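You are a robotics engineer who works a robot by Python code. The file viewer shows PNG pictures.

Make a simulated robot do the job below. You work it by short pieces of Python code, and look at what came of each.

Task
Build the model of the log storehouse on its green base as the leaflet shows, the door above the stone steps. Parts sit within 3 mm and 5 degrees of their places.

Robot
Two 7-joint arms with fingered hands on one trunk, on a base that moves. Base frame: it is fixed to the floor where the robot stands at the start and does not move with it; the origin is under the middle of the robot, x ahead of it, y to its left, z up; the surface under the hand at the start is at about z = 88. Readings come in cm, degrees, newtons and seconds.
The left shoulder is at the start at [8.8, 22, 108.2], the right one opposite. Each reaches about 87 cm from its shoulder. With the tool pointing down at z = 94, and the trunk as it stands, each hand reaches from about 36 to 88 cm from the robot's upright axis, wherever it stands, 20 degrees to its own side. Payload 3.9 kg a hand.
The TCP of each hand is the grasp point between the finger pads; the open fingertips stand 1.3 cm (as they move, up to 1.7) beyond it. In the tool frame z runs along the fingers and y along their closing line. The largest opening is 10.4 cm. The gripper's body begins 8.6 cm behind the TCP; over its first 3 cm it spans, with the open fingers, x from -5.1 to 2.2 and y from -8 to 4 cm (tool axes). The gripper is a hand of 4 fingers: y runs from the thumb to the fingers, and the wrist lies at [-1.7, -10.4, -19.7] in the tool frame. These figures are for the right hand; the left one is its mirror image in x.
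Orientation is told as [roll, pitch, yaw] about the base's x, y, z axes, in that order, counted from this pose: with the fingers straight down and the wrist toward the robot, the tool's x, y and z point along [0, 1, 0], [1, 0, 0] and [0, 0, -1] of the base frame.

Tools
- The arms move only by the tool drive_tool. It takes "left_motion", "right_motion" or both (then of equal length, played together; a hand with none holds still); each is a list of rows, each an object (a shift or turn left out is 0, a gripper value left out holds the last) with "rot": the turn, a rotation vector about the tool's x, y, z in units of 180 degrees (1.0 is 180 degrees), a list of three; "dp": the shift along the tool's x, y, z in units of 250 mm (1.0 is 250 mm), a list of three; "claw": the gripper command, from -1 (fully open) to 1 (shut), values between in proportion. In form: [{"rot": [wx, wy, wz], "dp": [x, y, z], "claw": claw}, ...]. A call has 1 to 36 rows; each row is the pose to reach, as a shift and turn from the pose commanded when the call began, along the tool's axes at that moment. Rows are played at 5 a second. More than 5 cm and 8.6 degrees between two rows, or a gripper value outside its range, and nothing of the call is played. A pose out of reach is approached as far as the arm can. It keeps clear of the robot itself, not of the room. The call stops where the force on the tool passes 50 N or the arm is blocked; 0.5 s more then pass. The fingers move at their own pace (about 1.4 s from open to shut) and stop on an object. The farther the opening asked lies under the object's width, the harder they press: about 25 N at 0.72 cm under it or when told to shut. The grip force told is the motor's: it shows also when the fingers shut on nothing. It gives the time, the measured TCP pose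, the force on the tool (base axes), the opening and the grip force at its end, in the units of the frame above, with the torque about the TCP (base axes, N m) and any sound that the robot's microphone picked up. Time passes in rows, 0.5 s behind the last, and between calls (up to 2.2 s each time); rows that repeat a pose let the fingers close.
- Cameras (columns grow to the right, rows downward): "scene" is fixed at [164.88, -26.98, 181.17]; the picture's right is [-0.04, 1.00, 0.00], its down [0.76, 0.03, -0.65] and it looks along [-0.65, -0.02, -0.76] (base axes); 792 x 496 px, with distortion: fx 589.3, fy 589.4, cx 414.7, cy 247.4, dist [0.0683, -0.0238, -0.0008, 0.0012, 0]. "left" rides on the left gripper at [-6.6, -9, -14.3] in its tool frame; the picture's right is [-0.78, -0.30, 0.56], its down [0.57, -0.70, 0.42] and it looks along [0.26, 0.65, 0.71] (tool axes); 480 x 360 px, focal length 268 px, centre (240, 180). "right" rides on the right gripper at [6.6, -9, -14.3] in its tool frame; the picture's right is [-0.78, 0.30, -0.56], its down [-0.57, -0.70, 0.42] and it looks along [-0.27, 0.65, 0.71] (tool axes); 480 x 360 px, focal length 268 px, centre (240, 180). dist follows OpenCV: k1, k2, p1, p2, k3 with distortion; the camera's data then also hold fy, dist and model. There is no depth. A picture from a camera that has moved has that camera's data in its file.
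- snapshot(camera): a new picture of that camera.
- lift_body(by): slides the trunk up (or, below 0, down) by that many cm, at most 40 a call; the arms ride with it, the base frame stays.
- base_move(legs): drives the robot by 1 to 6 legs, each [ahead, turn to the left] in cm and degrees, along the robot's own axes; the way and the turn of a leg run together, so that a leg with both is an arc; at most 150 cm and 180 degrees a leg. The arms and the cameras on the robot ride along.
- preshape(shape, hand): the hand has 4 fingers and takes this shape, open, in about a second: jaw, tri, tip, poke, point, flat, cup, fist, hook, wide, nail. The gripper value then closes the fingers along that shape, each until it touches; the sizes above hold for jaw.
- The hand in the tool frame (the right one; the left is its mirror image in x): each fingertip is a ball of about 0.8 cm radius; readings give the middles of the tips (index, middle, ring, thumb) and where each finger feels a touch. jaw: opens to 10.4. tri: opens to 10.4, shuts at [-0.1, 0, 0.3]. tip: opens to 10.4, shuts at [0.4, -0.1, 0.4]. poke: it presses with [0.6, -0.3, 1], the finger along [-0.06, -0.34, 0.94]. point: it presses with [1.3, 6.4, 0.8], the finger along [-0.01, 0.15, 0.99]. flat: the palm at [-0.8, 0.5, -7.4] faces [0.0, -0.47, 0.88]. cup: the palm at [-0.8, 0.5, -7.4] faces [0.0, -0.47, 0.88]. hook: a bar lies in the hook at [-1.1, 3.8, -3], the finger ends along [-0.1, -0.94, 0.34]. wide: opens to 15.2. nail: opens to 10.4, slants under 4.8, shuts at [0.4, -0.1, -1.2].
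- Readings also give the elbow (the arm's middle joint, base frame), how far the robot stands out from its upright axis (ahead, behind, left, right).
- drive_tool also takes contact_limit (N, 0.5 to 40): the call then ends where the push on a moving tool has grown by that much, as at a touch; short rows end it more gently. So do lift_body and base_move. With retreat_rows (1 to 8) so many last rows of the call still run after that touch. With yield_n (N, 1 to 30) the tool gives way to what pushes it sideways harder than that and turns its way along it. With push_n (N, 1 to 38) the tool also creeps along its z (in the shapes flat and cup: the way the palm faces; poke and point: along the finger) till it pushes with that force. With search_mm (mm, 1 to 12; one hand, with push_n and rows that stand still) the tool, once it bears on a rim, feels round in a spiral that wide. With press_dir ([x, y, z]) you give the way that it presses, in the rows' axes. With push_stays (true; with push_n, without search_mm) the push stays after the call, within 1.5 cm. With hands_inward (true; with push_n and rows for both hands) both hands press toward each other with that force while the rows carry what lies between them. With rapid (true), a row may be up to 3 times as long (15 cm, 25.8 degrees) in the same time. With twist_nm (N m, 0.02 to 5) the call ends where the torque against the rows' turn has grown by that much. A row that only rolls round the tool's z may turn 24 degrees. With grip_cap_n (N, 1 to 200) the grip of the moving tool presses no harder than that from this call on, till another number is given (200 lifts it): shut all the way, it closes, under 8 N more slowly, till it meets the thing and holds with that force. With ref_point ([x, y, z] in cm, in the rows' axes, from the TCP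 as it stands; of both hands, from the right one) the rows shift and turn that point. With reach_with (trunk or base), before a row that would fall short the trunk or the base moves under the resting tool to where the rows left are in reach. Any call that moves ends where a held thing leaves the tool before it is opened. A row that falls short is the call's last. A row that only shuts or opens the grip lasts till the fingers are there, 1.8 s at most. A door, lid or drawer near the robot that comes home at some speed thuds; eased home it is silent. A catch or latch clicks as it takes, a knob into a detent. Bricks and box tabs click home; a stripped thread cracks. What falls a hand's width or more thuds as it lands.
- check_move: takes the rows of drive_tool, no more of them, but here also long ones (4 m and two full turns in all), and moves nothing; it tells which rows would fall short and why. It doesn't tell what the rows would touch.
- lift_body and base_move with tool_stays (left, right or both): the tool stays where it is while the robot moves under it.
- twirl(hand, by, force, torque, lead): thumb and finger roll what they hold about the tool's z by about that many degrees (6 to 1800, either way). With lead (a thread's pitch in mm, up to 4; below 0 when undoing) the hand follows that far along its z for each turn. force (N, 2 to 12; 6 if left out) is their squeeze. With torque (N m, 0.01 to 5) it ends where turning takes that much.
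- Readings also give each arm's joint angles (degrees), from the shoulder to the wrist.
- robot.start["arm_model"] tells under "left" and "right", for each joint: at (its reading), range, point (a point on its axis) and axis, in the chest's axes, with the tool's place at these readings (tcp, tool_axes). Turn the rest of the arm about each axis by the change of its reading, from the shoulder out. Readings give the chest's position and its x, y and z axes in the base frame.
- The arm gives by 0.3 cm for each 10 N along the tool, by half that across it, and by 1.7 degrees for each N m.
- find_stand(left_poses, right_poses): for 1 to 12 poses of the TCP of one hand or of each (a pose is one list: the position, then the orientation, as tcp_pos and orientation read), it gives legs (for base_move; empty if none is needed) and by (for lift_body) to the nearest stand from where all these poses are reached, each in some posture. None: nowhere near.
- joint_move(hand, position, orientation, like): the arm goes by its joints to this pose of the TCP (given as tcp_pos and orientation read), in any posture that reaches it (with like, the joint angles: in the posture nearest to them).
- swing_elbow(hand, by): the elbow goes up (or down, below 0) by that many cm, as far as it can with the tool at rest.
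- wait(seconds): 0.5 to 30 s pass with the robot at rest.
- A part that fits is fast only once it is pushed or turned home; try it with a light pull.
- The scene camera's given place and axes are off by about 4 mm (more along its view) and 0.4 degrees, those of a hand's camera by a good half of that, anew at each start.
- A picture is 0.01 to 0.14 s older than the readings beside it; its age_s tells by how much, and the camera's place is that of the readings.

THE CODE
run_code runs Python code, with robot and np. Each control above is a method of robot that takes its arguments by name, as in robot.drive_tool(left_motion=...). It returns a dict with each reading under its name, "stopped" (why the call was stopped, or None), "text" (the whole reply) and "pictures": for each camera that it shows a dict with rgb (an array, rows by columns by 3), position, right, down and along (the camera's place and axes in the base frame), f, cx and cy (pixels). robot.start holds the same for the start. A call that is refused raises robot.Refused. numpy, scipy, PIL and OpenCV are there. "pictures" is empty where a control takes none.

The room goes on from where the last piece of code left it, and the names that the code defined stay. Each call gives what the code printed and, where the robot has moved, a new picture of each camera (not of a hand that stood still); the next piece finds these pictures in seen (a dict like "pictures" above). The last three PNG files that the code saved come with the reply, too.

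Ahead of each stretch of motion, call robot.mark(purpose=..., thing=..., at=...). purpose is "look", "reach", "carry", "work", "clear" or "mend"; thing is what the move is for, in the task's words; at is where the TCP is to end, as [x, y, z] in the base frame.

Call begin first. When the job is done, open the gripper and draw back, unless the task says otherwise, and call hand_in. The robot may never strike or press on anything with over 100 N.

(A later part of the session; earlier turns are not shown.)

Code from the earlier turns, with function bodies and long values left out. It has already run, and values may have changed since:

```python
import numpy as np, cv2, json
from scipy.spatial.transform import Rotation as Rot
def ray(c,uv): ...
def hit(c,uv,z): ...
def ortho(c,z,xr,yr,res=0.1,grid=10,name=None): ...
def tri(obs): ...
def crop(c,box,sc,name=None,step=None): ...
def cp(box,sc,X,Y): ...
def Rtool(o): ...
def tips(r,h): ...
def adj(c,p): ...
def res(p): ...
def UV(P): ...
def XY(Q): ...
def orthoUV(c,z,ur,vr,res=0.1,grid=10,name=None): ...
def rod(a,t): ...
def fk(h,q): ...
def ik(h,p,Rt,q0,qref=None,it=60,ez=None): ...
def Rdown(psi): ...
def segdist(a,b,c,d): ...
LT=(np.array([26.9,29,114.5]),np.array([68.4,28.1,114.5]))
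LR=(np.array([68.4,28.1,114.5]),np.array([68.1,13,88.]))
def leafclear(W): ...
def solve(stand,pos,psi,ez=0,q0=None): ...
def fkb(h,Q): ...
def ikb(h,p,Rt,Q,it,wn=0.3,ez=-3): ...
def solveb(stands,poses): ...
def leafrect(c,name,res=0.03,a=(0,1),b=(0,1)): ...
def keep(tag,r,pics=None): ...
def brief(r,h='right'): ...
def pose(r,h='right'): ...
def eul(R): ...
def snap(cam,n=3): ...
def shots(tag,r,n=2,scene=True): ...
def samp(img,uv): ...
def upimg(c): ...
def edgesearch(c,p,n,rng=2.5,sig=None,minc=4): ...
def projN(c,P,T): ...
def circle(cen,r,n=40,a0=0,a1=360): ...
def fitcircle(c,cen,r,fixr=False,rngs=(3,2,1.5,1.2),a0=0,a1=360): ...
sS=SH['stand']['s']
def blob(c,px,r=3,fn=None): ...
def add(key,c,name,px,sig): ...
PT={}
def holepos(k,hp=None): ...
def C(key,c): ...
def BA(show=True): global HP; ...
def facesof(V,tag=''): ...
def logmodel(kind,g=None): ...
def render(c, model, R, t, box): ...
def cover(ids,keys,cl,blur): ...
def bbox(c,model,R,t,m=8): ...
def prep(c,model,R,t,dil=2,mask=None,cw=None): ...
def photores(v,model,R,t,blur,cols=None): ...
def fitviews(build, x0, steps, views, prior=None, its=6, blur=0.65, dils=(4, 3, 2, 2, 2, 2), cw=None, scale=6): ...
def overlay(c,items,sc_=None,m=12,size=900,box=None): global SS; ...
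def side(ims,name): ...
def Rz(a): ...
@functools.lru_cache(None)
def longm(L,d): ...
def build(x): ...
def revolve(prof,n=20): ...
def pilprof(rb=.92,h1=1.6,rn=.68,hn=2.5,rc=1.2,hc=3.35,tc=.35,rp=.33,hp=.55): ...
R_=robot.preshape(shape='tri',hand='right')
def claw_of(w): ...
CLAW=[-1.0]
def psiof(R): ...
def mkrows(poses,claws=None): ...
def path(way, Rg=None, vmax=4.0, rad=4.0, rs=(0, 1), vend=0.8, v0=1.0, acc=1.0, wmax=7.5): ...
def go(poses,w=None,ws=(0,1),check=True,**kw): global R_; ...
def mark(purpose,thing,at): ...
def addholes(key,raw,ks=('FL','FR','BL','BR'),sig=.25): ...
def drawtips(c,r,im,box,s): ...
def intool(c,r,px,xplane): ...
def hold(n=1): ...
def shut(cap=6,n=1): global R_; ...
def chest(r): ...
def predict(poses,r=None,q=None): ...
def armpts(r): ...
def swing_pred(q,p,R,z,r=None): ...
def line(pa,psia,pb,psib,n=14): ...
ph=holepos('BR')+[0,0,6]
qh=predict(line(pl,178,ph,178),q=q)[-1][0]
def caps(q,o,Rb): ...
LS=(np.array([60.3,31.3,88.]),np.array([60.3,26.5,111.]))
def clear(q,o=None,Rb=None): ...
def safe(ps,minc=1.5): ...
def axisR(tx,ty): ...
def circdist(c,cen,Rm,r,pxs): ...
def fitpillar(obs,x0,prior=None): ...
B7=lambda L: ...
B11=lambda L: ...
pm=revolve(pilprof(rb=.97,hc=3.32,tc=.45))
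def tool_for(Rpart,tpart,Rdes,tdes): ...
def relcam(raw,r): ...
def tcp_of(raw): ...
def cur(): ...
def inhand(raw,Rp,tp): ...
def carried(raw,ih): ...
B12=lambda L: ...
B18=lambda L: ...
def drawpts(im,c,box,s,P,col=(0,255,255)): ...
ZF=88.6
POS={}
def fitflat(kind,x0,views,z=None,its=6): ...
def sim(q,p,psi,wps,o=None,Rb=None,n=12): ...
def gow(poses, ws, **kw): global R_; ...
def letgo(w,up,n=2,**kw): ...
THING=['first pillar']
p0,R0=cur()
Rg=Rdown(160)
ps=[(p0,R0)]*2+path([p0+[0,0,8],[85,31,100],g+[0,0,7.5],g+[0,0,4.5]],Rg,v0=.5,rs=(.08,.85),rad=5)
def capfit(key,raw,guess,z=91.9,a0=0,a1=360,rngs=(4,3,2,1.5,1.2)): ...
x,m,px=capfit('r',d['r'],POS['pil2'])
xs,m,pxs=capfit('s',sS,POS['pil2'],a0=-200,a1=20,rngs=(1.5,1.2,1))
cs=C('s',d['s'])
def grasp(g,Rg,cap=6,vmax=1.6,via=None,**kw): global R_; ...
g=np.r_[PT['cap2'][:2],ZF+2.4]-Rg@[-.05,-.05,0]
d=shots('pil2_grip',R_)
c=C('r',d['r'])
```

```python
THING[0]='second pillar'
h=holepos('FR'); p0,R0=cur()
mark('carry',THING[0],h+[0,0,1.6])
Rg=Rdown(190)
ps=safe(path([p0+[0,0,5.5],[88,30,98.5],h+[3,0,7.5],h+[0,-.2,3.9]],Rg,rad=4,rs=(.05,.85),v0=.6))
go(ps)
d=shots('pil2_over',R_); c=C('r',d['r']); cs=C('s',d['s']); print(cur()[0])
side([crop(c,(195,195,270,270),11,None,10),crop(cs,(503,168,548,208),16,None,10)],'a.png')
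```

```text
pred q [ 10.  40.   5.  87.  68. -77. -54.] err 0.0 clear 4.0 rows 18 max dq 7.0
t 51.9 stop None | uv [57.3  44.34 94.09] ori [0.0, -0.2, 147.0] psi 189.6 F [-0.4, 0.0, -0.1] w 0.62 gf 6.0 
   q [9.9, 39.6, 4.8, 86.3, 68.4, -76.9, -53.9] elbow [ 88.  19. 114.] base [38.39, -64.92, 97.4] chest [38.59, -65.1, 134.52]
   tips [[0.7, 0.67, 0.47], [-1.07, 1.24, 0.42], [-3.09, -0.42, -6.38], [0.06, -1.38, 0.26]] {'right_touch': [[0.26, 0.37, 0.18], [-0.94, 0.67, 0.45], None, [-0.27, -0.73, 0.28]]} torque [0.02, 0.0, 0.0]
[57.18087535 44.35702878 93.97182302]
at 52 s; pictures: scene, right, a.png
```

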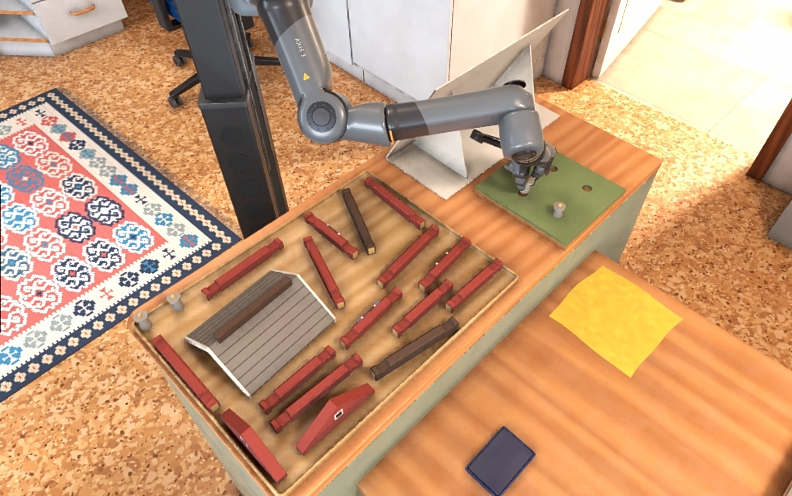

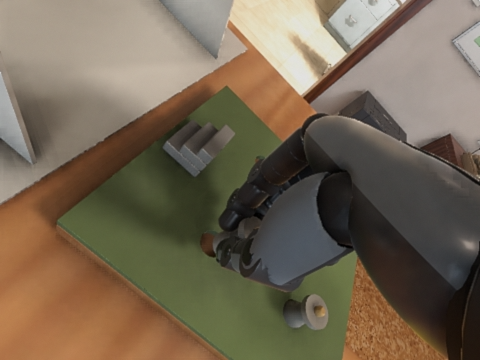

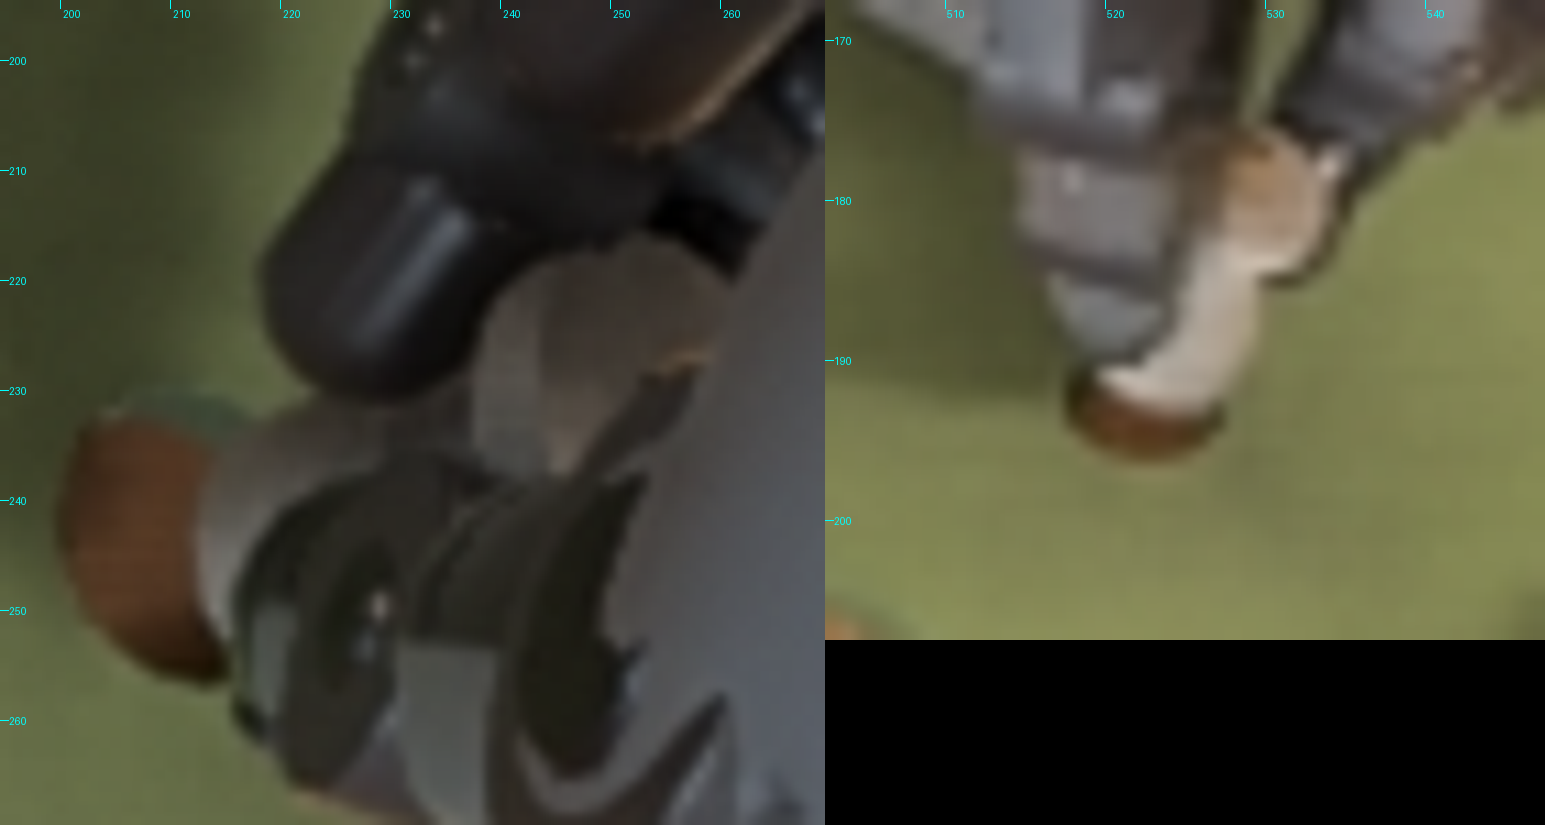

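```python
Bh=lambda L:[cp((195,195),11,*p) for p in L]; Bs=lambda L:[cp((503,168),16,p[0]-825,p[1]) for p in L]
p0,R0=cur()
obs=[(c,3.32,1.2,Bh([(640,234),(690,246),(730,283),(575,258),(545,310),(540,390),(555,460)])),(c,2.87,1.2,Bh([(473,360),(472,420),(495,295)])),(c,0.0,.97,Bh([(194,545),(200,490),(203,605),(222,648)])),
     (cs,3.75,0,Bs([(1250,170)])),(cs,0,.97,Bs([(1175,414),(1130,403),(1100,378),(1215,404)])),(cs,3.32,1.2,Bs([(1325,200),(1300,245),(1255,257),(1290,140),(1245,127)]))]
x,f=fitpillar(obs,np.r_[p0+R0@[-.55,-.08,.38],1.,5.]); Rm=axisR(x[3],x[4]); foot=x[:3]-2*Rm[:,2]; print(x.round(2),f.round(1),'foot',foot.round(2),'neck in tool',(R0.T@(x[:3]-p0)).round(2))
it=(pm,Rm,foot); side([overlay(c,[it],11,box=(195,195,270,270)),overlay(cs,[it],16,box=(503,168,548,208))],'a.png')
print('hole rim in hand cam',circdist(c,h,np.eye(3),1.03,np.array(Bh([(57,520),(75,440),(75,600),(140,665),(210,686),(180,396)]))).round(1))
pg,Rg=tool_for(Rm,foot,np.eye(3),h+[0,0,-.7]); pr=predict([(pg,Rg)]); print('clear at the end',clear(pr[-1][0]))
print('tips over plate',((np.array(R_['right_fingertips'])@Rg.T+pg)[:,2]-.75-h[2]).round(2))
```

```text
[57.17 44.94 93.63 -7.07  8.68] [-0.1  0.6  0.4 -0.5 -0.4 -0.5 -0.5  0.7  0.7  0.6 -0.2 -0.2  0.   0.2
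  0.5 -0.6  0.1  0.3  0.3  0.  -0.6 -0.   0.6  0.  -0.3  0.   0.1  0.1] foot [57.42 44.63 91.66] neck in tool [-0.57 -0.09  0.35]
hole rim in hand cam [ 0.3  1.   0.  -0.7 -0.5  0.3]
clear at the end 3.4927071548194206
tips over plate [0.29 0.69 7.54 0.4 ]
at 52 s; pictures: a.png
```

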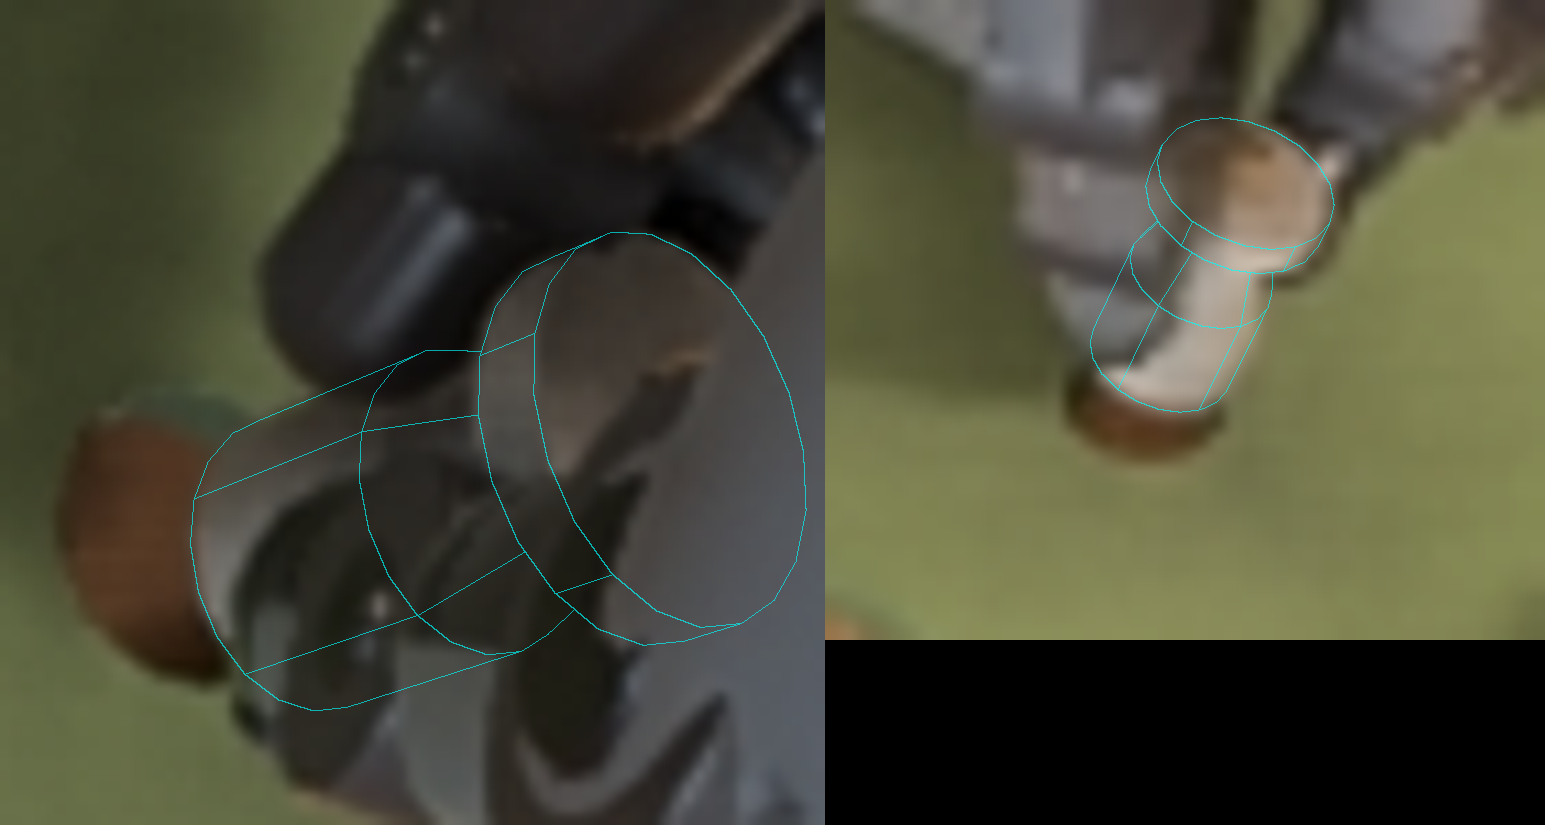

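```python
ih=inhand(d['r'],Rm,foot)
def tool_from(ih,Rdes,tdes):
    R=Rdes@ih[0].T; return tdes-R@ih[1],R
def insert(h,ih,tag,depth=.72):
    pg,Rg=tool_from(ih,np.eye(3),h+[0,0,.35])
    go(path([pg],Rg,vmax=.6,v0=.4,vend=.25,wmax=3),contact_limit=3)
    d=shots(tag+'_b',R_); Rn,tn=carried(d['r'],ih); print('foot-hole',(tn-h).round(2),'axis',Rn[:,2].round(3))
    p0,R0=cur(); e=np.r_[(h-tn)[:2],0]; D=tn[2]-h[2]+depth
    if np.linalg.norm(e)>.35: return
    zs=np.r_[.12,np.arange(.35,D-.1,.25),D+.03]
    go([(p0+e+[0,0,-z],R0) for z in zs],contact_limit=3)
    d=shots(tag+'_c',R_); Rn,tn=carried(d['r'],ih); print('foot-hole',(tn-h).round(2))
    return d
d=insert(h,ih,'pil2')
c=C('r',d['r']); cs=C('s',d['s']); side([crop(c,(195,195,270,270),11,None,10),crop(cs,(503,168,548,208),16,None,10)],'a.png')
```

```text
t 53.1 stop None | uv [57.34 43.71 93.17] ori [-9.7, -6.0, 147.3] psi 189.9 F [0.3, -0.6, -0.4] w 0.62 gf 5.8 
   q [1.7, 35.3, 8.3, 94.2, 65.9, -67.9, -60.5] elbow [ 90.  15. 111.] base [38.39, -64.92, 97.4] chest [38.58, -65.28, 134.64]
   tips [[0.7, 0.67, 0.47], [-1.07, 1.24, 0.42], [-3.09, -0.42, -6.38], [0.06, -1.38, 0.26]] {'right_touch': [[0.19, 0.41, 0.2], [-0.94, 0.7, 0.37], None, [-0.25, -0.78, 0.24]]} torque [0.01, -0.03, -0.01]
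foot-hole [ 0.15 -0.19  0.55] axis [0.004 0.002 1.   ]
t 54.6 stop stopped in row 5 (right hand): the force on the tool changed by as much as was asked; the commanded pose now lies on the row's line, as far along as the tool got | uv [57.11 43.62 92.56] ori [-9.6, -5.9, 147.3] psi 189.9 F [-0.9, 0.8, 0.4] w 0.66 gf 6.1 
   q [2.1, 35.2, 7.9, 93.0, 66.0, -67.5, -61.1] elbow [ 89.  15. 111.] base [38.39, -64.91, 97.4] chest [38.55, -65.27, 134.63]
   tips [[0.7, 0.67, 0.47], [-1.07, 1.24, 0.42], [-3.09, -0.42, -6.38], [0.06, -1.38, 0.26]] {'right_touch': [[0.21, 0.4, 0.27], [-0.91, 0.78, 0.41], None, [-0.28, -0.79, 0.22]]} torque [0.02, 0.02, 0.08]
foot-hole [0.04 0.11 0.01]
at 55 s; pictures: scene, right, a.png
```

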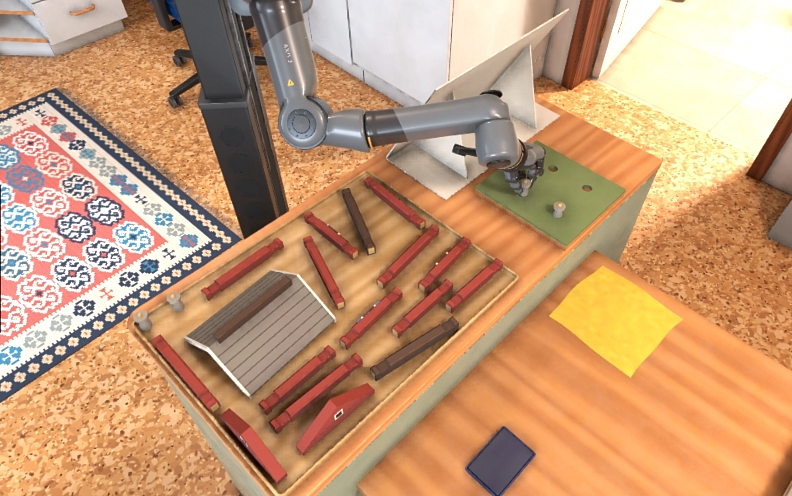

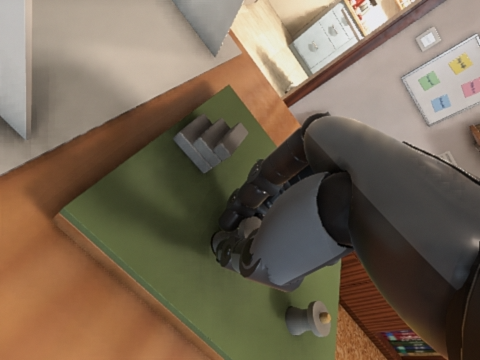

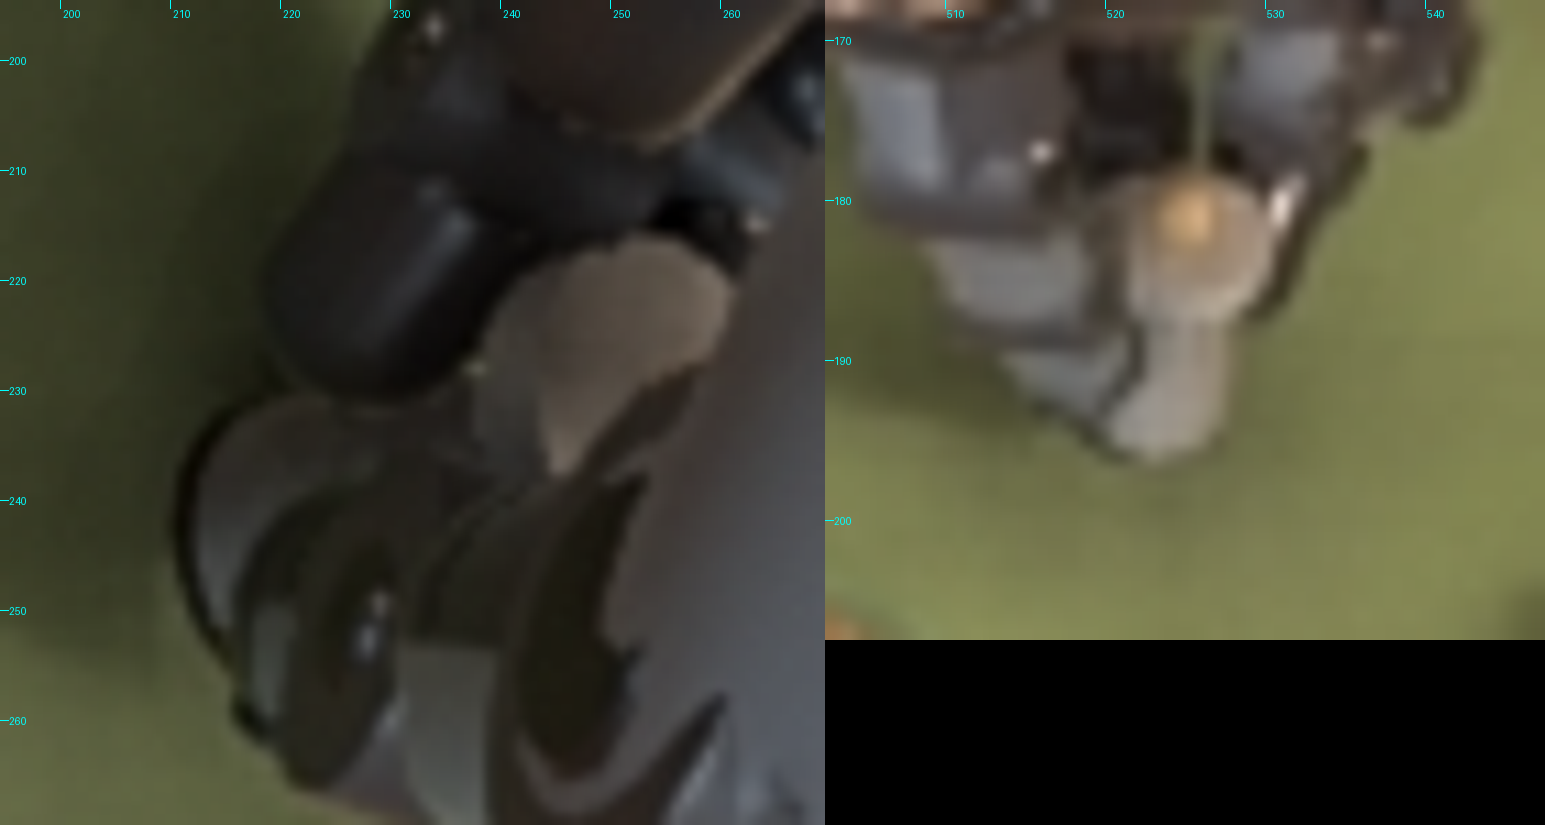

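```python
p0,R0=cur(); e=np.array([0.0,-0.11,0])
go([(p0+e+[0,0,-z],R0) for z in (-.05,.1,.3,.55,.76)],contact_limit=3)
d=shots('pil2_d',R_); Rn,tn=carried(d['r'],ih); print('foot-hole',(tn-h).round(2))
c=C('r',d['r']); cs=C('s',d['s']); side([crop(c,(195,195,270,270),11,None,10),crop(cs,(503,168,548,208),16,None,10)],'a.png')
```

```text
t 56.1 stop None | uv [57.22 43.72 91.84] ori [-9.6, -5.9, 147.3] psi 189.9 F [0.1, 0.3, 0.7] w 0.68 gf 4.0 
   q [2.1, 34.9, 7.6, 92.3, 65.9, -66.9, -61.8] elbow [ 90.  15. 111.] base [38.39, -64.92, 97.4] chest [38.57, -65.26, 134.64]
   tips [[0.7, 0.67, 0.47], [-1.07, 1.24, 0.42], [-2.99, -0.51, -6.06], [-0.13, -1.53, 0.29]] {'right_touch': [[0.14, 0.29, 0.54], [-0.88, 0.78, 0.42], None, [-0.25, -0.99, 0.34]]} torque [-0.02, -0.04, -0.01]
foot-hole [ 0.07  0.05 -0.63]
at 56 s; pictures: scene, right, a.png
```

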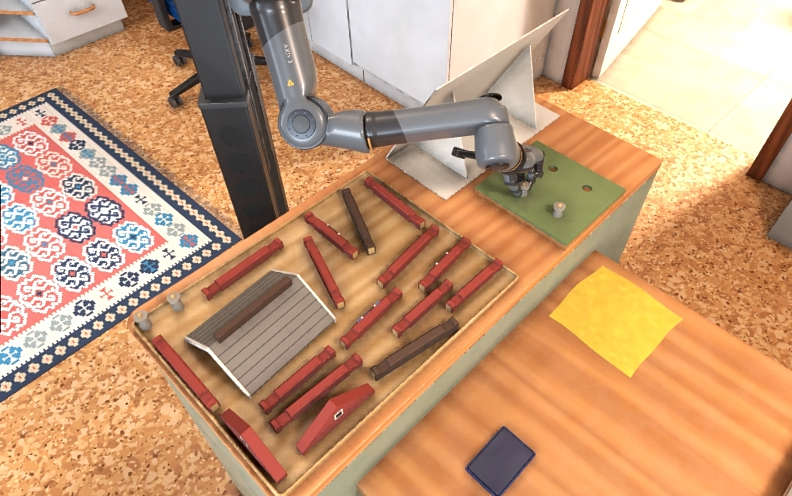

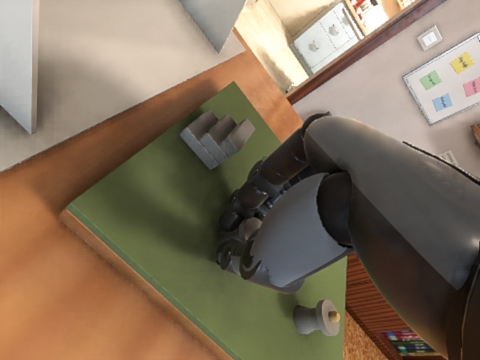

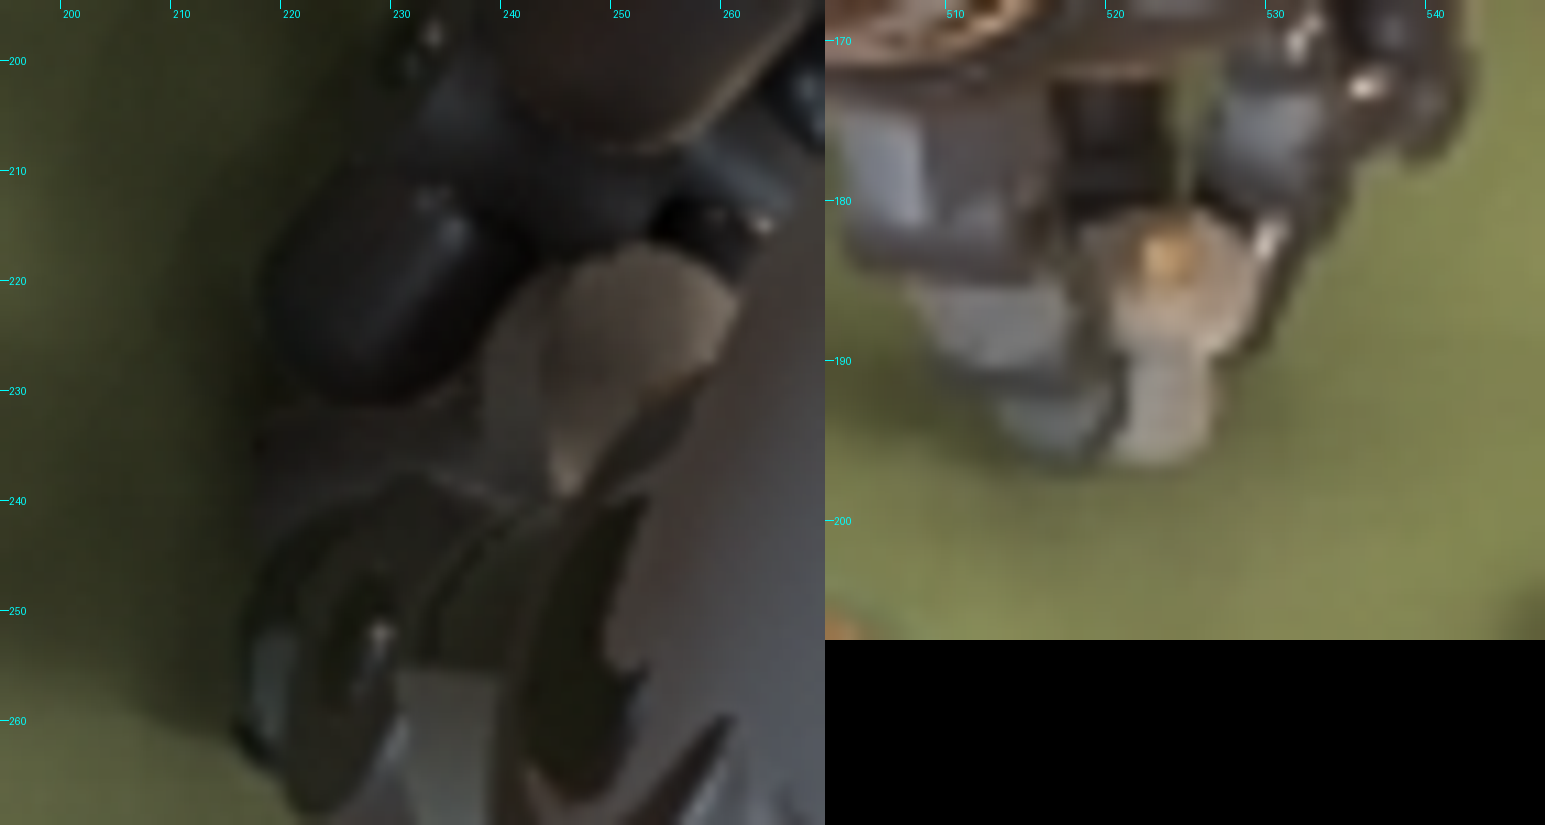

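```python
PICK={'pil3':((124.8,16.1,91),125),'pil4':((131,15.6,91),110),'sillA':((87.1,24.2,90),155.4),'sillB':((100.6,54.2,90),79.8),'doorB':((93.9,23.5,90),180),'doorM':((83.1,45.2,90),275.7),'doorT':((101.7,44.2,90),274.6),
'shortA':((82.9,52.8,90),90),'shortB':((93.6,49.4,90),91),'shortC':((118.7,44.3,90),91),'longA':((86.5,38.6,90),96.6),'longB':((78.2,25.9,90),176.8),'longC':((101,29.7,90),161),'longD':((111.2,17.9,90),91.6),'longE':((117.9,48.5,90),88.3),'longF':((131.4,29.6,90),0),
'gabA':((118,53.5,92),90),'gabB':((131,47,92),0),'roof':((116,29,96),93)}
TO={'pil':((46.1,44.3,92),178),'sil':((46.1,48.8,94),180),'doo':((51.6,41.8,95),270),'sho':((51.6,55.8,95),90),'lon':((46.1,48.8,96),180),'gab':((51.6,55.8,103),90),'roo':((51.6,48.8,108),180)}
for z in (121,124,126.5):
    q1=swing_pred(qh,ph,Rdown(178),z)[0]; print('elbow',z)
    for k,(p,psi) in PICK.items():
        p=np.array(p,float); t,pt=TO[k[:3]]; t=np.array(t,float); up=np.array([0,0,8.])
        qa,e1,c1,dq1=sim(q1,ph,178,[((ph+p)/2*[1,1,0]+[0,0,102],(178+psi)/2),(p+up,psi),(p,psi)])
        qb,e2,c2,dq2=sim(qa,p,psi,[(p+up,psi),((t+p)/2*[1,1,0]+[0,0,103],(pt+psi)/2),(t+[0,0,5],pt),(t,pt)])
        print('  ',k,qa.round(0),'err',e1,e2,'dq',dq1,dq2,'clear',c1,c2)
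```

```text
elbow 121
   pil3 [-57.  15.  70.  79.  95. -76. -82.] err 0.3 0.0 dq 13 10 clear 10.8 -1.4
   pil4 [-56.  20.  73.  66.  95. -71. -78.] err 0.3 0.0 dq 13 10 clear 11.0 -1.4
   sillA [-59.  19.  27. 129.  68. -55. -50.] err 1.2 0.2 dq 15 13 clear 7.3 -0.1
   sillB [-31.  53.  17.  80.  33. -41.  47.] err 0.0 0.0 dq 9 10 clear 11.3 2.9
   doorB [-58.  26.  36. 117.  89. -72. -82.] err 0.6 0.1 dq 12 18 clear 10.3 2.5
   doorM [  16.   64.  -22.   59.   88. -106. -152.] err 0.0 0.4 dq 9 9 clear 10.8 3.1
   doorT [   2.   69.  -15.   46.   87. -104. -169.] err 2.0 0.8 dq 11 10 clear 11.9 2.8
   shortA [-21.  52.   3.  92.  21. -49.  59.] err 0.0 0.0 dq 11 8 clear 10.6 -0.9
   shortB [-36.  48.  17.  95.  29. -42.  45.] err 0.0 0.0 dq 10 9 clear 11.2 -0.9
   shortC [-49.  48.  36.  73.  79. -33. -11.] err 0.0 0.0 dq 12 12 clear 11.8 -0.4
   longA [-46.  37.  12. 116.  12. -46.  51.] err 0.0 0.0 dq 14 14 clear 6.2 2.2
   longB [-55.  53.  14. 127.  79. -41. -48.] err 0.0 0.0 dq 16 17 clear 5.9 2.0
   longC [-56.  32.  41. 103.  96. -64. -76.] err 0.3 0.0 dq 12 11 clear 11.4 2.9
   longD [-57. -14.  55. 121.  58. -51. -29.] err 0.6 4.7 dq 15 13 clear 7.8 -1.7
   longE [-42.  53.  31.  65.  77. -32.  -6.] err 0.0 0.0 dq 11 14 clear 11.9 4.1
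   longF [-45.  30.  46.  76.  17. -68.  90.] err 0.0 0.0 dq 11 12 clear 9.3 2.7
   gabA [-30.  61.  29.  50.  84. -37. -18.] err 0.0 0.0 dq 10 13 clear 12.0 4.0
   gabB [ -9.  68. -14.  19.  63. -52.  87.] err 0.1 139.6 dq 41 102 clear 11.0 21.8
   roof [-58.  12.  57. 110.  64. -53. -16.] err 0.2 0.0 dq 13 12 clear 10.7 8.8
elbow 124
   pil3 [-57.  15.  70.  79.  95. -76. -82.] err 0.5 0.0 dq 27 10 clear 10.8 -1.4
   pil4 [-56.  20.  73.  66.  95. -71. -78.] err 0.4 0.0 dq 28 10 clear 11.0 -1.4
   sillA [-59.  19.  27. 129.  68. -55. -50.] err 1.2 0.2 dq 30 13 clear 7.3 -0.1
   sillB [-63. 131.  -3.  86. 161.  14.  11.] err 24.7 43.7 dq 14 23 clear 12.8 10.2
   doorB [-58.  26.  36. 117.  89. -72. -82.] err 0.7 0.1 dq 24 18 clear 10.3 2.5
   doorM [  18.   68.  -31.   59.   96. -102. -152.] err 0.0 0.0 dq 10 9 clear 12.7 3.2
   doorT [   4.   72.  -23.   46.   94. -101. -169.] err 2.0 0.9 dq 11 10 clear 13.7 3.0
   shortA [-22.  77. -17.  92.  25. -38.  86.] err 0.0 0.0 dq 17 13 clear 11.4 1.5
   shortB [  41.  105. -116.   82.  -55.  -10.  169.] err 11.7 8.6 dq 87 29 clear 12.0 4.6
   shortC [-51.  51.  33.  73.  82. -30. -10.] err 0.3 0.2 dq 27 13 clear 13.2 -0.1
   longA [  65.  110. -144.  110.  -32.  -31.  164.] err 0.0 0.0 dq 70 25 clear 6.2 2.2
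   longB [-55.  56.  13. 127.  80. -39. -47.] err 1.3 0.4 dq 29 17 clear 5.9 2.0
   longC [-56.  32.  41. 103.  96. -64. -76.] err 0.5 0.0 dq 24 11 clear 11.7 2.9
   longD [  26.  103. -144.  119.  124.   67.    8.] err 3.4 40.6 dq 37 17 clear 7.8 0.8
   longE [-46.  60.  23.  65.  86. -26.  -4.] err 0.2 0.2 dq 22 17 clear 13.3 4.7
   longF [-48.  32.  42.  77.  20. -67.  93.] err 0.4 0.0 dq 27 13 clear 9.3 2.7
   gabA [-34.  70.  14.  49. 105. -30. -19.] err 0.5 1.5 dq 20 21 clear 13.4 5.4
   gabB [ -9.  69. -19.  20.  68. -52.  88.] err 0.1 0.0 dq 28 43 clear 12.3 2.6
   roof [-58.  12.  57. 110.  64. -53. -16.] err 0.3 0.0 dq 36 12 clear 10.7 8.8
elbow 126.5
   pil3 [  91.  144. -144.   80.  161.  -46. -116.] err 37.8 41.5 dq 39 31 clear 10.8 -0.1
   pil4 [  93.  144. -144.   74.  161.  -43. -108.] err 43.0 41.5 dq 40 30 clear 11.0 0.1
   sillA [  88.  139. -144.  123.  161.   -9. -103.] err 11.1 43.7 dq 26 35 clear 7.3 1.5
   sillB [  37.  102. -111.   68.  -62.   -2.  169.] err 32.8 110.1 dq 59 122 clear 13.7 -0.8
   doorB [  87.  137. -144.  109.  161.  -34. -124.] err 11.4 1.0 dq 34 19 clear 10.3 5.3
   doorM [  22.   71.  -40.   59.  102.  -99. -152.] err 0.0 0.0 dq 10 9 clear 13.9 4.0
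   doorT [   6.   75.  -30.   46.  100.  -99. -169.] err 2.2 1.1 dq 11 10 clear 14.7 3.3
   shortA [ -9.  92. -44.  92.  20. -29. 109.] err 0.0 0.0 dq 22 11 clear 11.5 2.3
   shortB [  41.  105. -116.   82.  -55.  -10.  169.] err 11.7 8.6 dq 58 29 clear 12.0 4.6
   shortC [ 114.  144. -144.   70.  134.  -17.  -38.] err 25.3 43.0 dq 33 32 clear 13.6 12.7
   longA [  65.  110. -144.  110.  -32.  -31.  164.] err 0.0 0.0 dq 62 25 clear 6.2 2.2
   longB [ 100.  118. -144.  120.  161.  -10. -105.] err 18.5 0.0 dq 25 21 clear 6.0 2.0
   longC [  96.  144. -144.   94.  160.  -39. -112.] err 14.8 7.2 dq 35 11 clear 11.7 5.7
   longD [   5.  106. -121.  120.  124.   65.    6.] err 0.4 40.6 dq 15 16 clear 7.8 0.8
   longE [ 121.  143. -144.   63.  133.  -18.  -32.] err 28.2 22.3 dq 31 13 clear 14.1 8.8
   longF [  13.   19.  130.   97. -161.   59.  169.] err 51.9 32.8 dq 74 13 clear 9.3 -3.8
   gabA [ 148.  144. -144.   50.   89.  -35.  -22.] err 24.8 20.0 dq 34 18 clear 14.3 8.5
   gabB [  22.   33.  123.   86. -161.   52.  169.] err 43.9 47.0 dq 75 7 clear 12.3 -3.1
   roof [  79.  144. -144.  101.  161.  -10.  -68.] err 20.4 20.4 dq 25 22 clear 10.7 8.8
at 56 s; pictures: none, as the robot has not moved
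```

```python
o_,Rb_=chest(R_)
def solve_at(p,R,q0,ez=None,o=None,Rb=None):
    if o is None: o,Rb=chest(R_)
    q=np.array(q0,float); x0,R0,_,_=fk('right',q); p=Rb.T@(np.array(p,float)-o); R=Rb.T@R; rv=Rot.from_matrix(R@R0.T).as_rotvec()
    for s in np.linspace(0,1,8)[1:]: q,e,P=ik('right',x0+(p-x0)*s,Rot.from_rotvec(rv*s).as_matrix()@R0,q,it=12)
    if ez is not None:
        for zz in np.linspace(P[3,2],ez-o[2],6): q,e,P=ik('right',p,R,q,it=20,ez=zz)
    q,e,P=ik('right',p,R,q); return q,e
def jline(qa,qb,o=None,Rb=None,n=21):
    if o is None: o,Rb=chest(R_)
    T=[];tl=[];cl=[]
    for s in np.linspace(0,1,n):
        q=qa+(qb-qa)*s; x,R,P,A=fk('right',q); T.append(Rb@x+o); tl.append(np.degrees(np.arccos(-(Rb@R)[2,2]))); cl.append(clear(q,o,Rb))
    T=np.array(T); d=T[-1]-T[0]; d/=np.linalg.norm(d); dev=np.linalg.norm(np.cross(T-T[0],d),axis=1).max()
    return T,max(tl),min(cl),dev
QH=swing_pred(qh,ph,Rdown(178),127)[0]; QL=np.array([-31,53,17,80,33,-41,47.]); QL2=np.array([-56,32,41,103,96,-64,-76.])
for k,(p,psi) in PICK.items():
    p=np.array(p,float); t,pt=TO[k[:3]]; t=np.array(t,float)
    qp=sim(qh,ph,178,[((ph+p)/2*[1,1,0]+[0,0,102],(178+psi)/2),(p+[0,0,8],psi)])[0]
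    qt,e=solve_at(t+[0,0,7],Rdown(pt),QH,ez=129)
    T,tl,cl,dev=jline(qp,qt)
    print(k,qp.round(0),qt.round(0),'tilt %.0f clear %.1f dev %.0f'%(tl,cl,dev),'z',T[::4,2].round(0),'v',T[::4,1].round(0))
```

```text
code52:14: RuntimeWarning: invalid value encountered in arccos
  q=qa+(qb-qa)*s; x,R,P,A=fk('right',q); T.append(Rb@x+o); tl.append(np.degrees(np.arccos(-(Rb@R)[2,2]))); cl.append(clear(q,o,Rb))
pil3 [-63.  14.  74.  90.  99. -80. -74.] [ 42.  70. -55.  88.  92. -40. -21.] tilt nan clear 2.9 dev 14 z [99. 88. 88. 91. 95. 99.] v [16. 32. 38. 38. 39. 44.]
pil4 [-63.  18.  76.  78.  98. -75. -69.] [ 42.  70. -55.  88.  92. -40. -21.] tilt nan clear 4.2 dev 17 z [99. 86. 86. 90. 95. 99.] v [16. 33. 41. 42. 41. 44.]
sillA [-63.  20.  36. 140.  74. -61. -44.] [ 47.  66. -52.  75. 100. -48. -34.] tilt 25 clear -3.7 dev 19 z [ 98.  94.  92.  92.  94. 101.] v [25. 26. 25. 27. 35. 49.]
sillB [-29.  45.  34.  91.  33. -58.  34.] [ 47.  66. -52.  75. 100. -48. -34.] tilt nan clear 6.9 dev 6 z [ 98.  94.  94.  96.  98. 101.] v [54. 55. 53. 50. 48. 49.]
doorB [-63.  26.  46. 127.  96. -77. -76.] [  59.   53.  -54.   54.  110. -103. -118.] tilt 27 clear -3.1 dev 19 z [ 98.  91.  89.  89.  93. 102.] v [24. 24. 23. 24. 31. 42.]
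doorM [  10.   72.  -13.   72.   95. -112. -144.] [  59.   53.  -54.   54.  110. -103. -118.] tilt 4 clear 8.5 dev 3 z [ 98.  97.  97.  97.  99. 102.] v [45. 45. 44. 43. 43. 42.]
doorT [ -12.   77.    0.   62.   93. -110. -167.] [  59.   53.  -54.   54.  110. -103. -118.] tilt nan clear 8.3 dev 7 z [ 98.  94.  93.  94.  97. 102.] v [44. 45. 45. 44. 43. 42.]
shortA [-20.  44.  19. 102.  23. -65.  44.] [ 47.  67. -63.  82.  42. -66.  88.] tilt nan clear 1.7 dev 7 z [ 98.  97.  97.  98.  99. 102.] v [53. 52. 51. 50. 52. 56.]
shortB [-34.  40.  32. 106.  32. -59.  32.] [ 47.  67. -63.  82.  42. -66.  88.] tilt nan clear 1.3 dev 9 z [ 98.  95.  94.  95.  98. 102.] v [49. 50. 49. 48. 51. 56.]
shortC [-47.  40.  53.  84.  67. -50. -10.] [ 47.  67. -63.  82.  42. -66.  88.] tilt nan clear 4.4 dev 11 z [ 98.  90.  89.  92.  96. 102.] v [44. 50. 51. 51. 52. 56.]
longA [-45.  29.  24. 128.  20. -61.  38.] [ 45.  67. -48.  77.  98. -51. -32.] tilt nan clear -1.4 dev 14 z [ 98.  93.  92.  93.  96. 103.] v [39. 38. 37. 37. 41. 49.]
longB [-54.  39.  28. 137.  78. -61. -45.] [ 45.  67. -48.  77.  98. -51. -32.] tilt nan clear -1.8 dev 13 z [ 98.  95.  93.  94.  96. 103.] v [26. 27. 28. 32. 39. 49.]
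longC [-60.  30.  52. 113.  97. -73. -68.] [ 45.  67. -48.  77.  98. -51. -32.] tilt nan clear 4.2 dev 13 z [ 98.  92.  92.  93.  97. 103.] v [30. 34. 35. 36. 41. 49.]
longD [-63. -13.  60. 131.  62. -58. -23.] [ 45.  67. -48.  77.  98. -51. -32.] tilt nan clear -2.1 dev 19 z [ 98.  90.  93.  95.  97. 103.] v [18. 31. 32. 30. 35. 49.]
longE [-42.  46.  50.  77.  64. -50.  -5.] [ 45.  67. -48.  77.  98. -51. -32.] tilt nan clear 9.2 dev 11 z [ 98.  92.  92.  95.  99. 103.] v [49. 54. 55. 53. 50. 49.]
longF [-42.  26.  61.  86.  13. -80.  77.] [ 45.  67. -48.  77.  98. -51. -32.] tilt nan clear 6.5 dev 16 z [ 98.  89.  90.  94.  99. 103.] v [30. 46. 51. 50. 48. 49.]
gabA [-34.  56.  48.  63.  68. -51. -11.] [ 44.  68. -46.  87.  42. -77.  80.] tilt nan clear 10.0 dev 9 z [100.  96.  97. 100. 105. 110.] v [54. 58. 60. 59. 57. 56.]
gabB [-19.  58.  46.  41.  16. -73.  78.] [ 44.  68. -46.  87.  42. -77.  80.] tilt nan clear 10.7 dev 15 z [100. 101. 103. 106. 109. 110.] v [47. 59. 66. 67. 63. 56.]
roof [-63.  14.  64. 118.  70. -59. -11.] [ 33.  71. -18.  88.  92. -70. -27.] tilt nan clear 7.7 dev 13 z [104.  97.  98. 102. 108. 115.] v [29. 39. 43. 44. 45. 49.]
at 56 s; pictures: none, as the robot has not moved
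```

```python
LPTS=np.concatenate([np.linspace(a,b,n) for (a,b),n in((LT,22),(LR,16),(LS,12))])
def clearb(Q,o,Rb):
    x,R,P,A=fkb('right',Q); F=P[:,4]+A[:,4]*((P[:,5]-P[:,4])*A[:,4]).sum(1)[:,None]; G=P[:,5]-(F-P[:,5])*.3
    cs=[(P[:,1],P[:,3],5.3),(P[:,3],P[:,4],5.0),(P[:,4],F,4.0),(F,G,4.7),(P[:,5],x+R@[-1.3,-4,-11],5.0),(x+R@[6.6,-9,-14.3],x+R@[2,-8,-15],2.5)]
    L=np.einsum('nji,nkj->nki',Rb,LPTS[None]-o[:,None]); out=np.full(len(Q),99.)
    for a,b,r in cs:
        dd=b-a; t=np.clip(np.einsum('nkj,nj->nk',L-a[:,None],dd)/(dd*dd).sum(1)[:,None],0,1)
        out=np.minimum(out,np.linalg.norm(L-a[:,None]-t[...,None]*dd[:,None],axis=2).min(1)-r)
    return out
def simb(stands,Q,p,psi,wps,start=False):
    st=np.array(stands,float); Rb=Rot.from_euler('z',st[:,2:3],degrees=True).as_matrix(); o=st[:,[0,1,3]]; B=Rdown(0)
    em=np.zeros(len(st)); cl=np.full(len(st),99.); dq=np.zeros(len(st)); p=np.array(p,float)
    for pw,ps_ in wps:
        pw=np.array(pw,float); m=max(2,int(max(np.linalg.norm(pw-p)/5,abs(ps_-psi)/10)))
        for s in np.linspace(0,1,m+1)[1:]:
            pp=np.einsum('nji,nj->ni',Rb,p+(pw-p)*s-o); Rt=Rot.from_euler('z',(psi+(ps_-psi)*s-st[:,2])[:,None],degrees=True).as_matrix()@B
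            Q2,e,P=ikb('right',pp,Rt,Q,7,wn=0); dq=np.maximum(dq,np.abs(Q2-Q).max(1)); Q=Q2; em=np.maximum(em,e); cl=np.minimum(cl,clearb(Q,o,Rb))
        p,psi=pw,ps_
    return Q,em,cl,dq
stands=[(u,v,hd,zc) for u in (72,75,78,81,84) for v in (-19.5,-22) for hd in (132,140,148,156) for zc in (134,138,142,146)]
pc=np.array([101,33,98.]); st=np.array(stands,float); Rb=Rot.from_euler('z',st[:,2:3],degrees=True).as_matrix()
Q0,e,_=ikb('right',np.einsum('nji,nj->ni',Rb,pc-st[:,[0,1,3]]),Rot.from_euler('z',(161-st[:,2])[:,None],degrees=True).as_matrix()@Rdown(0),np.tile([-56,32,41,103,96,-64,-76.],(len(st),1)),30,wn=0)
res={}
for k,(t,pt) in {'FL':((46.1,44.3,92),190),'BL':((46.1,53.3,92),170),'sillL':((46.1,48.8,94),180),'front':((51.6,41.8,95),270),'back':((51.6,55.8,95),90)}.items():
    t=np.array(t); Q,em,cl,dq=simb(stands,Q0,pc,161,[((80,45,103),(161+pt)/2),(t+[0,0,6],pt),(t,pt)]); res[k]=(em,cl)
sc_=np.min([np.where(res[k][0]<.3,res[k][1],-9) for k in('FL','sillL','back')],0)
for i in np.argsort(-sc_)[:25]: print(stands[i],{k:(round(float(v[0][i]),1),round(float(v[1][i]),1)) for k,v in res.items()})
print()
sc_=np.min([np.where(res[k][0]<.3,res[k][1],-9) for k in res],0)
for i in np.argsort(-sc_)[:12]: print(stands[i],{k:(round(float(v[0][i]),1),round(float(v[1][i]),1)) for k,v in res.items()})
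```

```text
(72, -19.5, 140, 134) {'FL': (0.0, 3.2), 'BL': (0.0, 3.1), 'sillL': (0.0, 4.1), 'front': (0.0, 2.5), 'back': (0.0, 0.4)}
(75, -19.5, 140, 134) {'FL': (0.0, 3.3), 'BL': (0.0, 3.0), 'sillL': (0.0, 4.1), 'front': (0.0, 2.7), 'back': (0.0, 0.4)}
(78, -19.5, 140, 134) {'FL': (0.0, 3.3), 'BL': (0.0, 2.8), 'sillL': (0.0, 4.0), 'front': (0.0, 3.5), 'back': (0.0, 0.3)}
(81, -19.5, 140, 134) {'FL': (0.0, 3.0), 'BL': (0.0, 2.3), 'sillL': (0.0, 3.8), 'front': (1.7, 4.2), 'back': (0.0, -0.1)}
(81, -19.5, 148, 134) {'FL': (0.0, 3.4), 'BL': (0.0, 2.9), 'sillL': (0.0, 4.0), 'front': (0.0, 3.0), 'back': (0.0, -0.4)}
(84, -19.5, 148, 134) {'FL': (0.0, 3.3), 'BL': (0.0, 2.5), 'sillL': (0.0, 3.9), 'front': (0.8, 4.7), 'back': (0.0, -0.4)}
(72, -19.5, 132, 134) {'FL': (0.0, 1.9), 'BL': (0.0, 1.6), 'sillL': (0.0, 2.7), 'front': (0.0, 2.6), 'back': (0.0, -0.5)}
(78, -19.5, 148, 134) {'FL': (0.0, 3.4), 'BL': (0.0, 3.0), 'sillL': (0.0, 4.1), 'front': (0.0, 2.8), 'back': (0.0, -0.5)}
(75, -19.5, 148, 134) {'FL': (0.0, 3.2), 'BL': (0.0, 3.0), 'sillL': (0.0, 4.0), 'front': (0.0, 2.8), 'back': (0.0, -0.7)}
(84, -19.5, 140, 134) {'FL': (0.0, 2.5), 'BL': (1.5, 3.3), 'sillL': (0.0, 3.3), 'front': (3.6, 5.2), 'back': (0.0, -0.7)}
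(75, -19.5, 132, 134) {'FL': (0.0, 1.9), 'BL': (0.0, 1.5), 'sillL': (0.0, 2.7), 'front': (0.8, 4.4), 'back': (0.0, -0.7)}
(75, -22, 148, 134) {'FL': (0.0, 2.1), 'BL': (0.0, 1.5), 'sillL': (0.0, 2.9), 'front': (0.0, 1.9), 'back': (0.0, -0.8)}
(78, -22, 148, 134) {'FL': (0.0, 2.1), 'BL': (0.0, 1.4), 'sillL': (0.0, 2.9), 'front': (0.0, 2.7), 'back': (0.0, -0.8)}
(72, -19.5, 148, 134) {'FL': (0.0, 2.9), 'BL': (0.0, 2.9), 'sillL': (0.0, 3.8), 'front': (0.0, 2.8), 'back': (0.0, -0.8)}
(81, -19.5, 148, 146) {'FL': (0.0, 3.0), 'BL': (4.3, 5.7), 'sillL': (0.0, 5.6), 'front': (4.3, 9.2), 'back': (0.0, -0.8)}
(72, -22, 148, 134) {'FL': (0.0, 1.9), 'BL': (0.0, 1.5), 'sillL': (0.0, 2.9), 'front': (0.0, 1.7), 'back': (0.0, -0.9)}
(72, -22, 140, 134) {'FL': (0.0, 1.4), 'BL': (0.0, 1.0), 'sillL': (0.0, 2.3), 'front': (0.0, 2.1), 'back': (0.0, -1.0)}
(81, -22, 148, 134) {'FL': (0.0, 2.0), 'BL': (0.0, 1.3), 'sillL': (0.0, 2.8), 'front': (1.3, 4.6), 'back': (0.0, -1.0)}
(72, -19.5, 132, 146) {'FL': (0.0, 3.0), 'BL': (4.4, 6.2), 'sillL': (0.2, 5.4), 'front': (4.4, 8.8), 'back': (0.0, -1.0)}
(75, -22, 140, 134) {'FL': (0.0, 1.5), 'BL': (0.0, 0.9), 'sillL': (0.0, 2.3), 'front': (0.1, 3.6), 'back': (0.0, -1.0)}
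(78, -19.5, 132, 134) {'FL': (0.0, 1.7), 'BL': (0.7, 2.2), 'sillL': (0.0, 2.5), 'front': (2.8, 5.0), 'back': (0.0, -1.1)}
(81, -22, 156, 146) {'FL': (0.0, 3.0), 'BL': (4.6, 5.3), 'sillL': (0.0, 5.8), 'front': (4.2, 8.8), 'back': (0.0, -1.2)}
(84, -19.5, 156, 146) {'FL': (0.0, 3.0), 'BL': (3.9, 6.7), 'sillL': (0.0, 5.0), 'front': (3.9, 9.8), 'back': (0.0, -1.2)}
(78, -22, 140, 134) {'FL': (0.0, 1.3), 'BL': (0.0, 1.9), 'sillL': (0.0, 2.2), 'front': (1.8, 4.1), 'back': (0.0, -1.3)}
(84, -22, 148, 134) {'FL': (0.0, 1.8), 'BL': (0.9, 2.5), 'sillL': (0.0, 2.5), 'front': (3.1, 5.1), 'back': (0.0, -1.4)}

(72, -19.5, 140, 134) {'FL': (0.0, 3.2), 'BL': (0.0, 3.1), 'sillL': (0.0, 4.1), 'front': (0.0, 2.5), 'back': (0.0, 0.4)}
(75, -19.5, 140, 134) {'FL': (0.0, 3.3), 'BL': (0.0, 3.0), 'sillL': (0.0, 4.1), 'front': (0.0, 2.7), 'back': (0.0, 0.4)}
(78, -19.5, 140, 134) {'FL': (0.0, 3.3), 'BL': (0.0, 2.8), 'sillL': (0.0, 4.0), 'front': (0.0, 3.5), 'back': (0.0, 0.3)}
(81, -19.5, 148, 134) {'FL': (0.0, 3.4), 'BL': (0.0, 2.9), 'sillL': (0.0, 4.0), 'front': (0.0, 3.0), 'back': (0.0, -0.4)}
(72, -19.5, 132, 134) {'FL': (0.0, 1.9), 'BL': (0.0, 1.6), 'sillL': (0.0, 2.7), 'front': (0.0, 2.6), 'back': (0.0, -0.5)}
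(78, -19.5, 148, 134) {'FL': (0.0, 3.4), 'BL': (0.0, 3.0), 'sillL': (0.0, 4.1), 'front': (0.0, 2.8), 'back': (0.0, -0.5)}
(75, -19.5, 148, 134) {'FL': (0.0, 3.2), 'BL': (0.0, 3.0), 'sillL': (0.0, 4.0), 'front': (0.0, 2.8), 'back': (0.0, -0.7)}
(75, -22, 148, 134) {'FL': (0.0, 2.1), 'BL': (0.0, 1.5), 'sillL': (0.0, 2.9), 'front': (0.0, 1.9), 'back': (0.0, -0.8)}
(78, -22, 148, 134) {'FL': (0.0, 2.1), 'BL': (0.0, 1.4), 'sillL': (0.0, 2.9), 'front': (0.0, 2.7), 'back': (0.0, -0.8)}
(72, -19.5, 148, 134) {'FL': (0.0, 2.9), 'BL': (0.0, 2.9), 'sillL': (0.0, 3.8), 'front': (0.0, 2.8), 'back': (0.0, -0.8)}
(72, -22, 148, 134) {'FL': (0.0, 1.9), 'BL': (0.0, 1.5), 'sillL': (0.0, 2.9), 'front': (0.0, 1.7), 'back': (0.0, -0.9)}
(72, -22, 140, 134) {'FL': (0.0, 1.4), 'BL': (0.0, 1.0), 'sillL': (0.0, 2.3), 'front': (0.0, 2.1), 'back': (0.0, -1.0)}
at 56 s; pictures: none, as the robot has not moved
```

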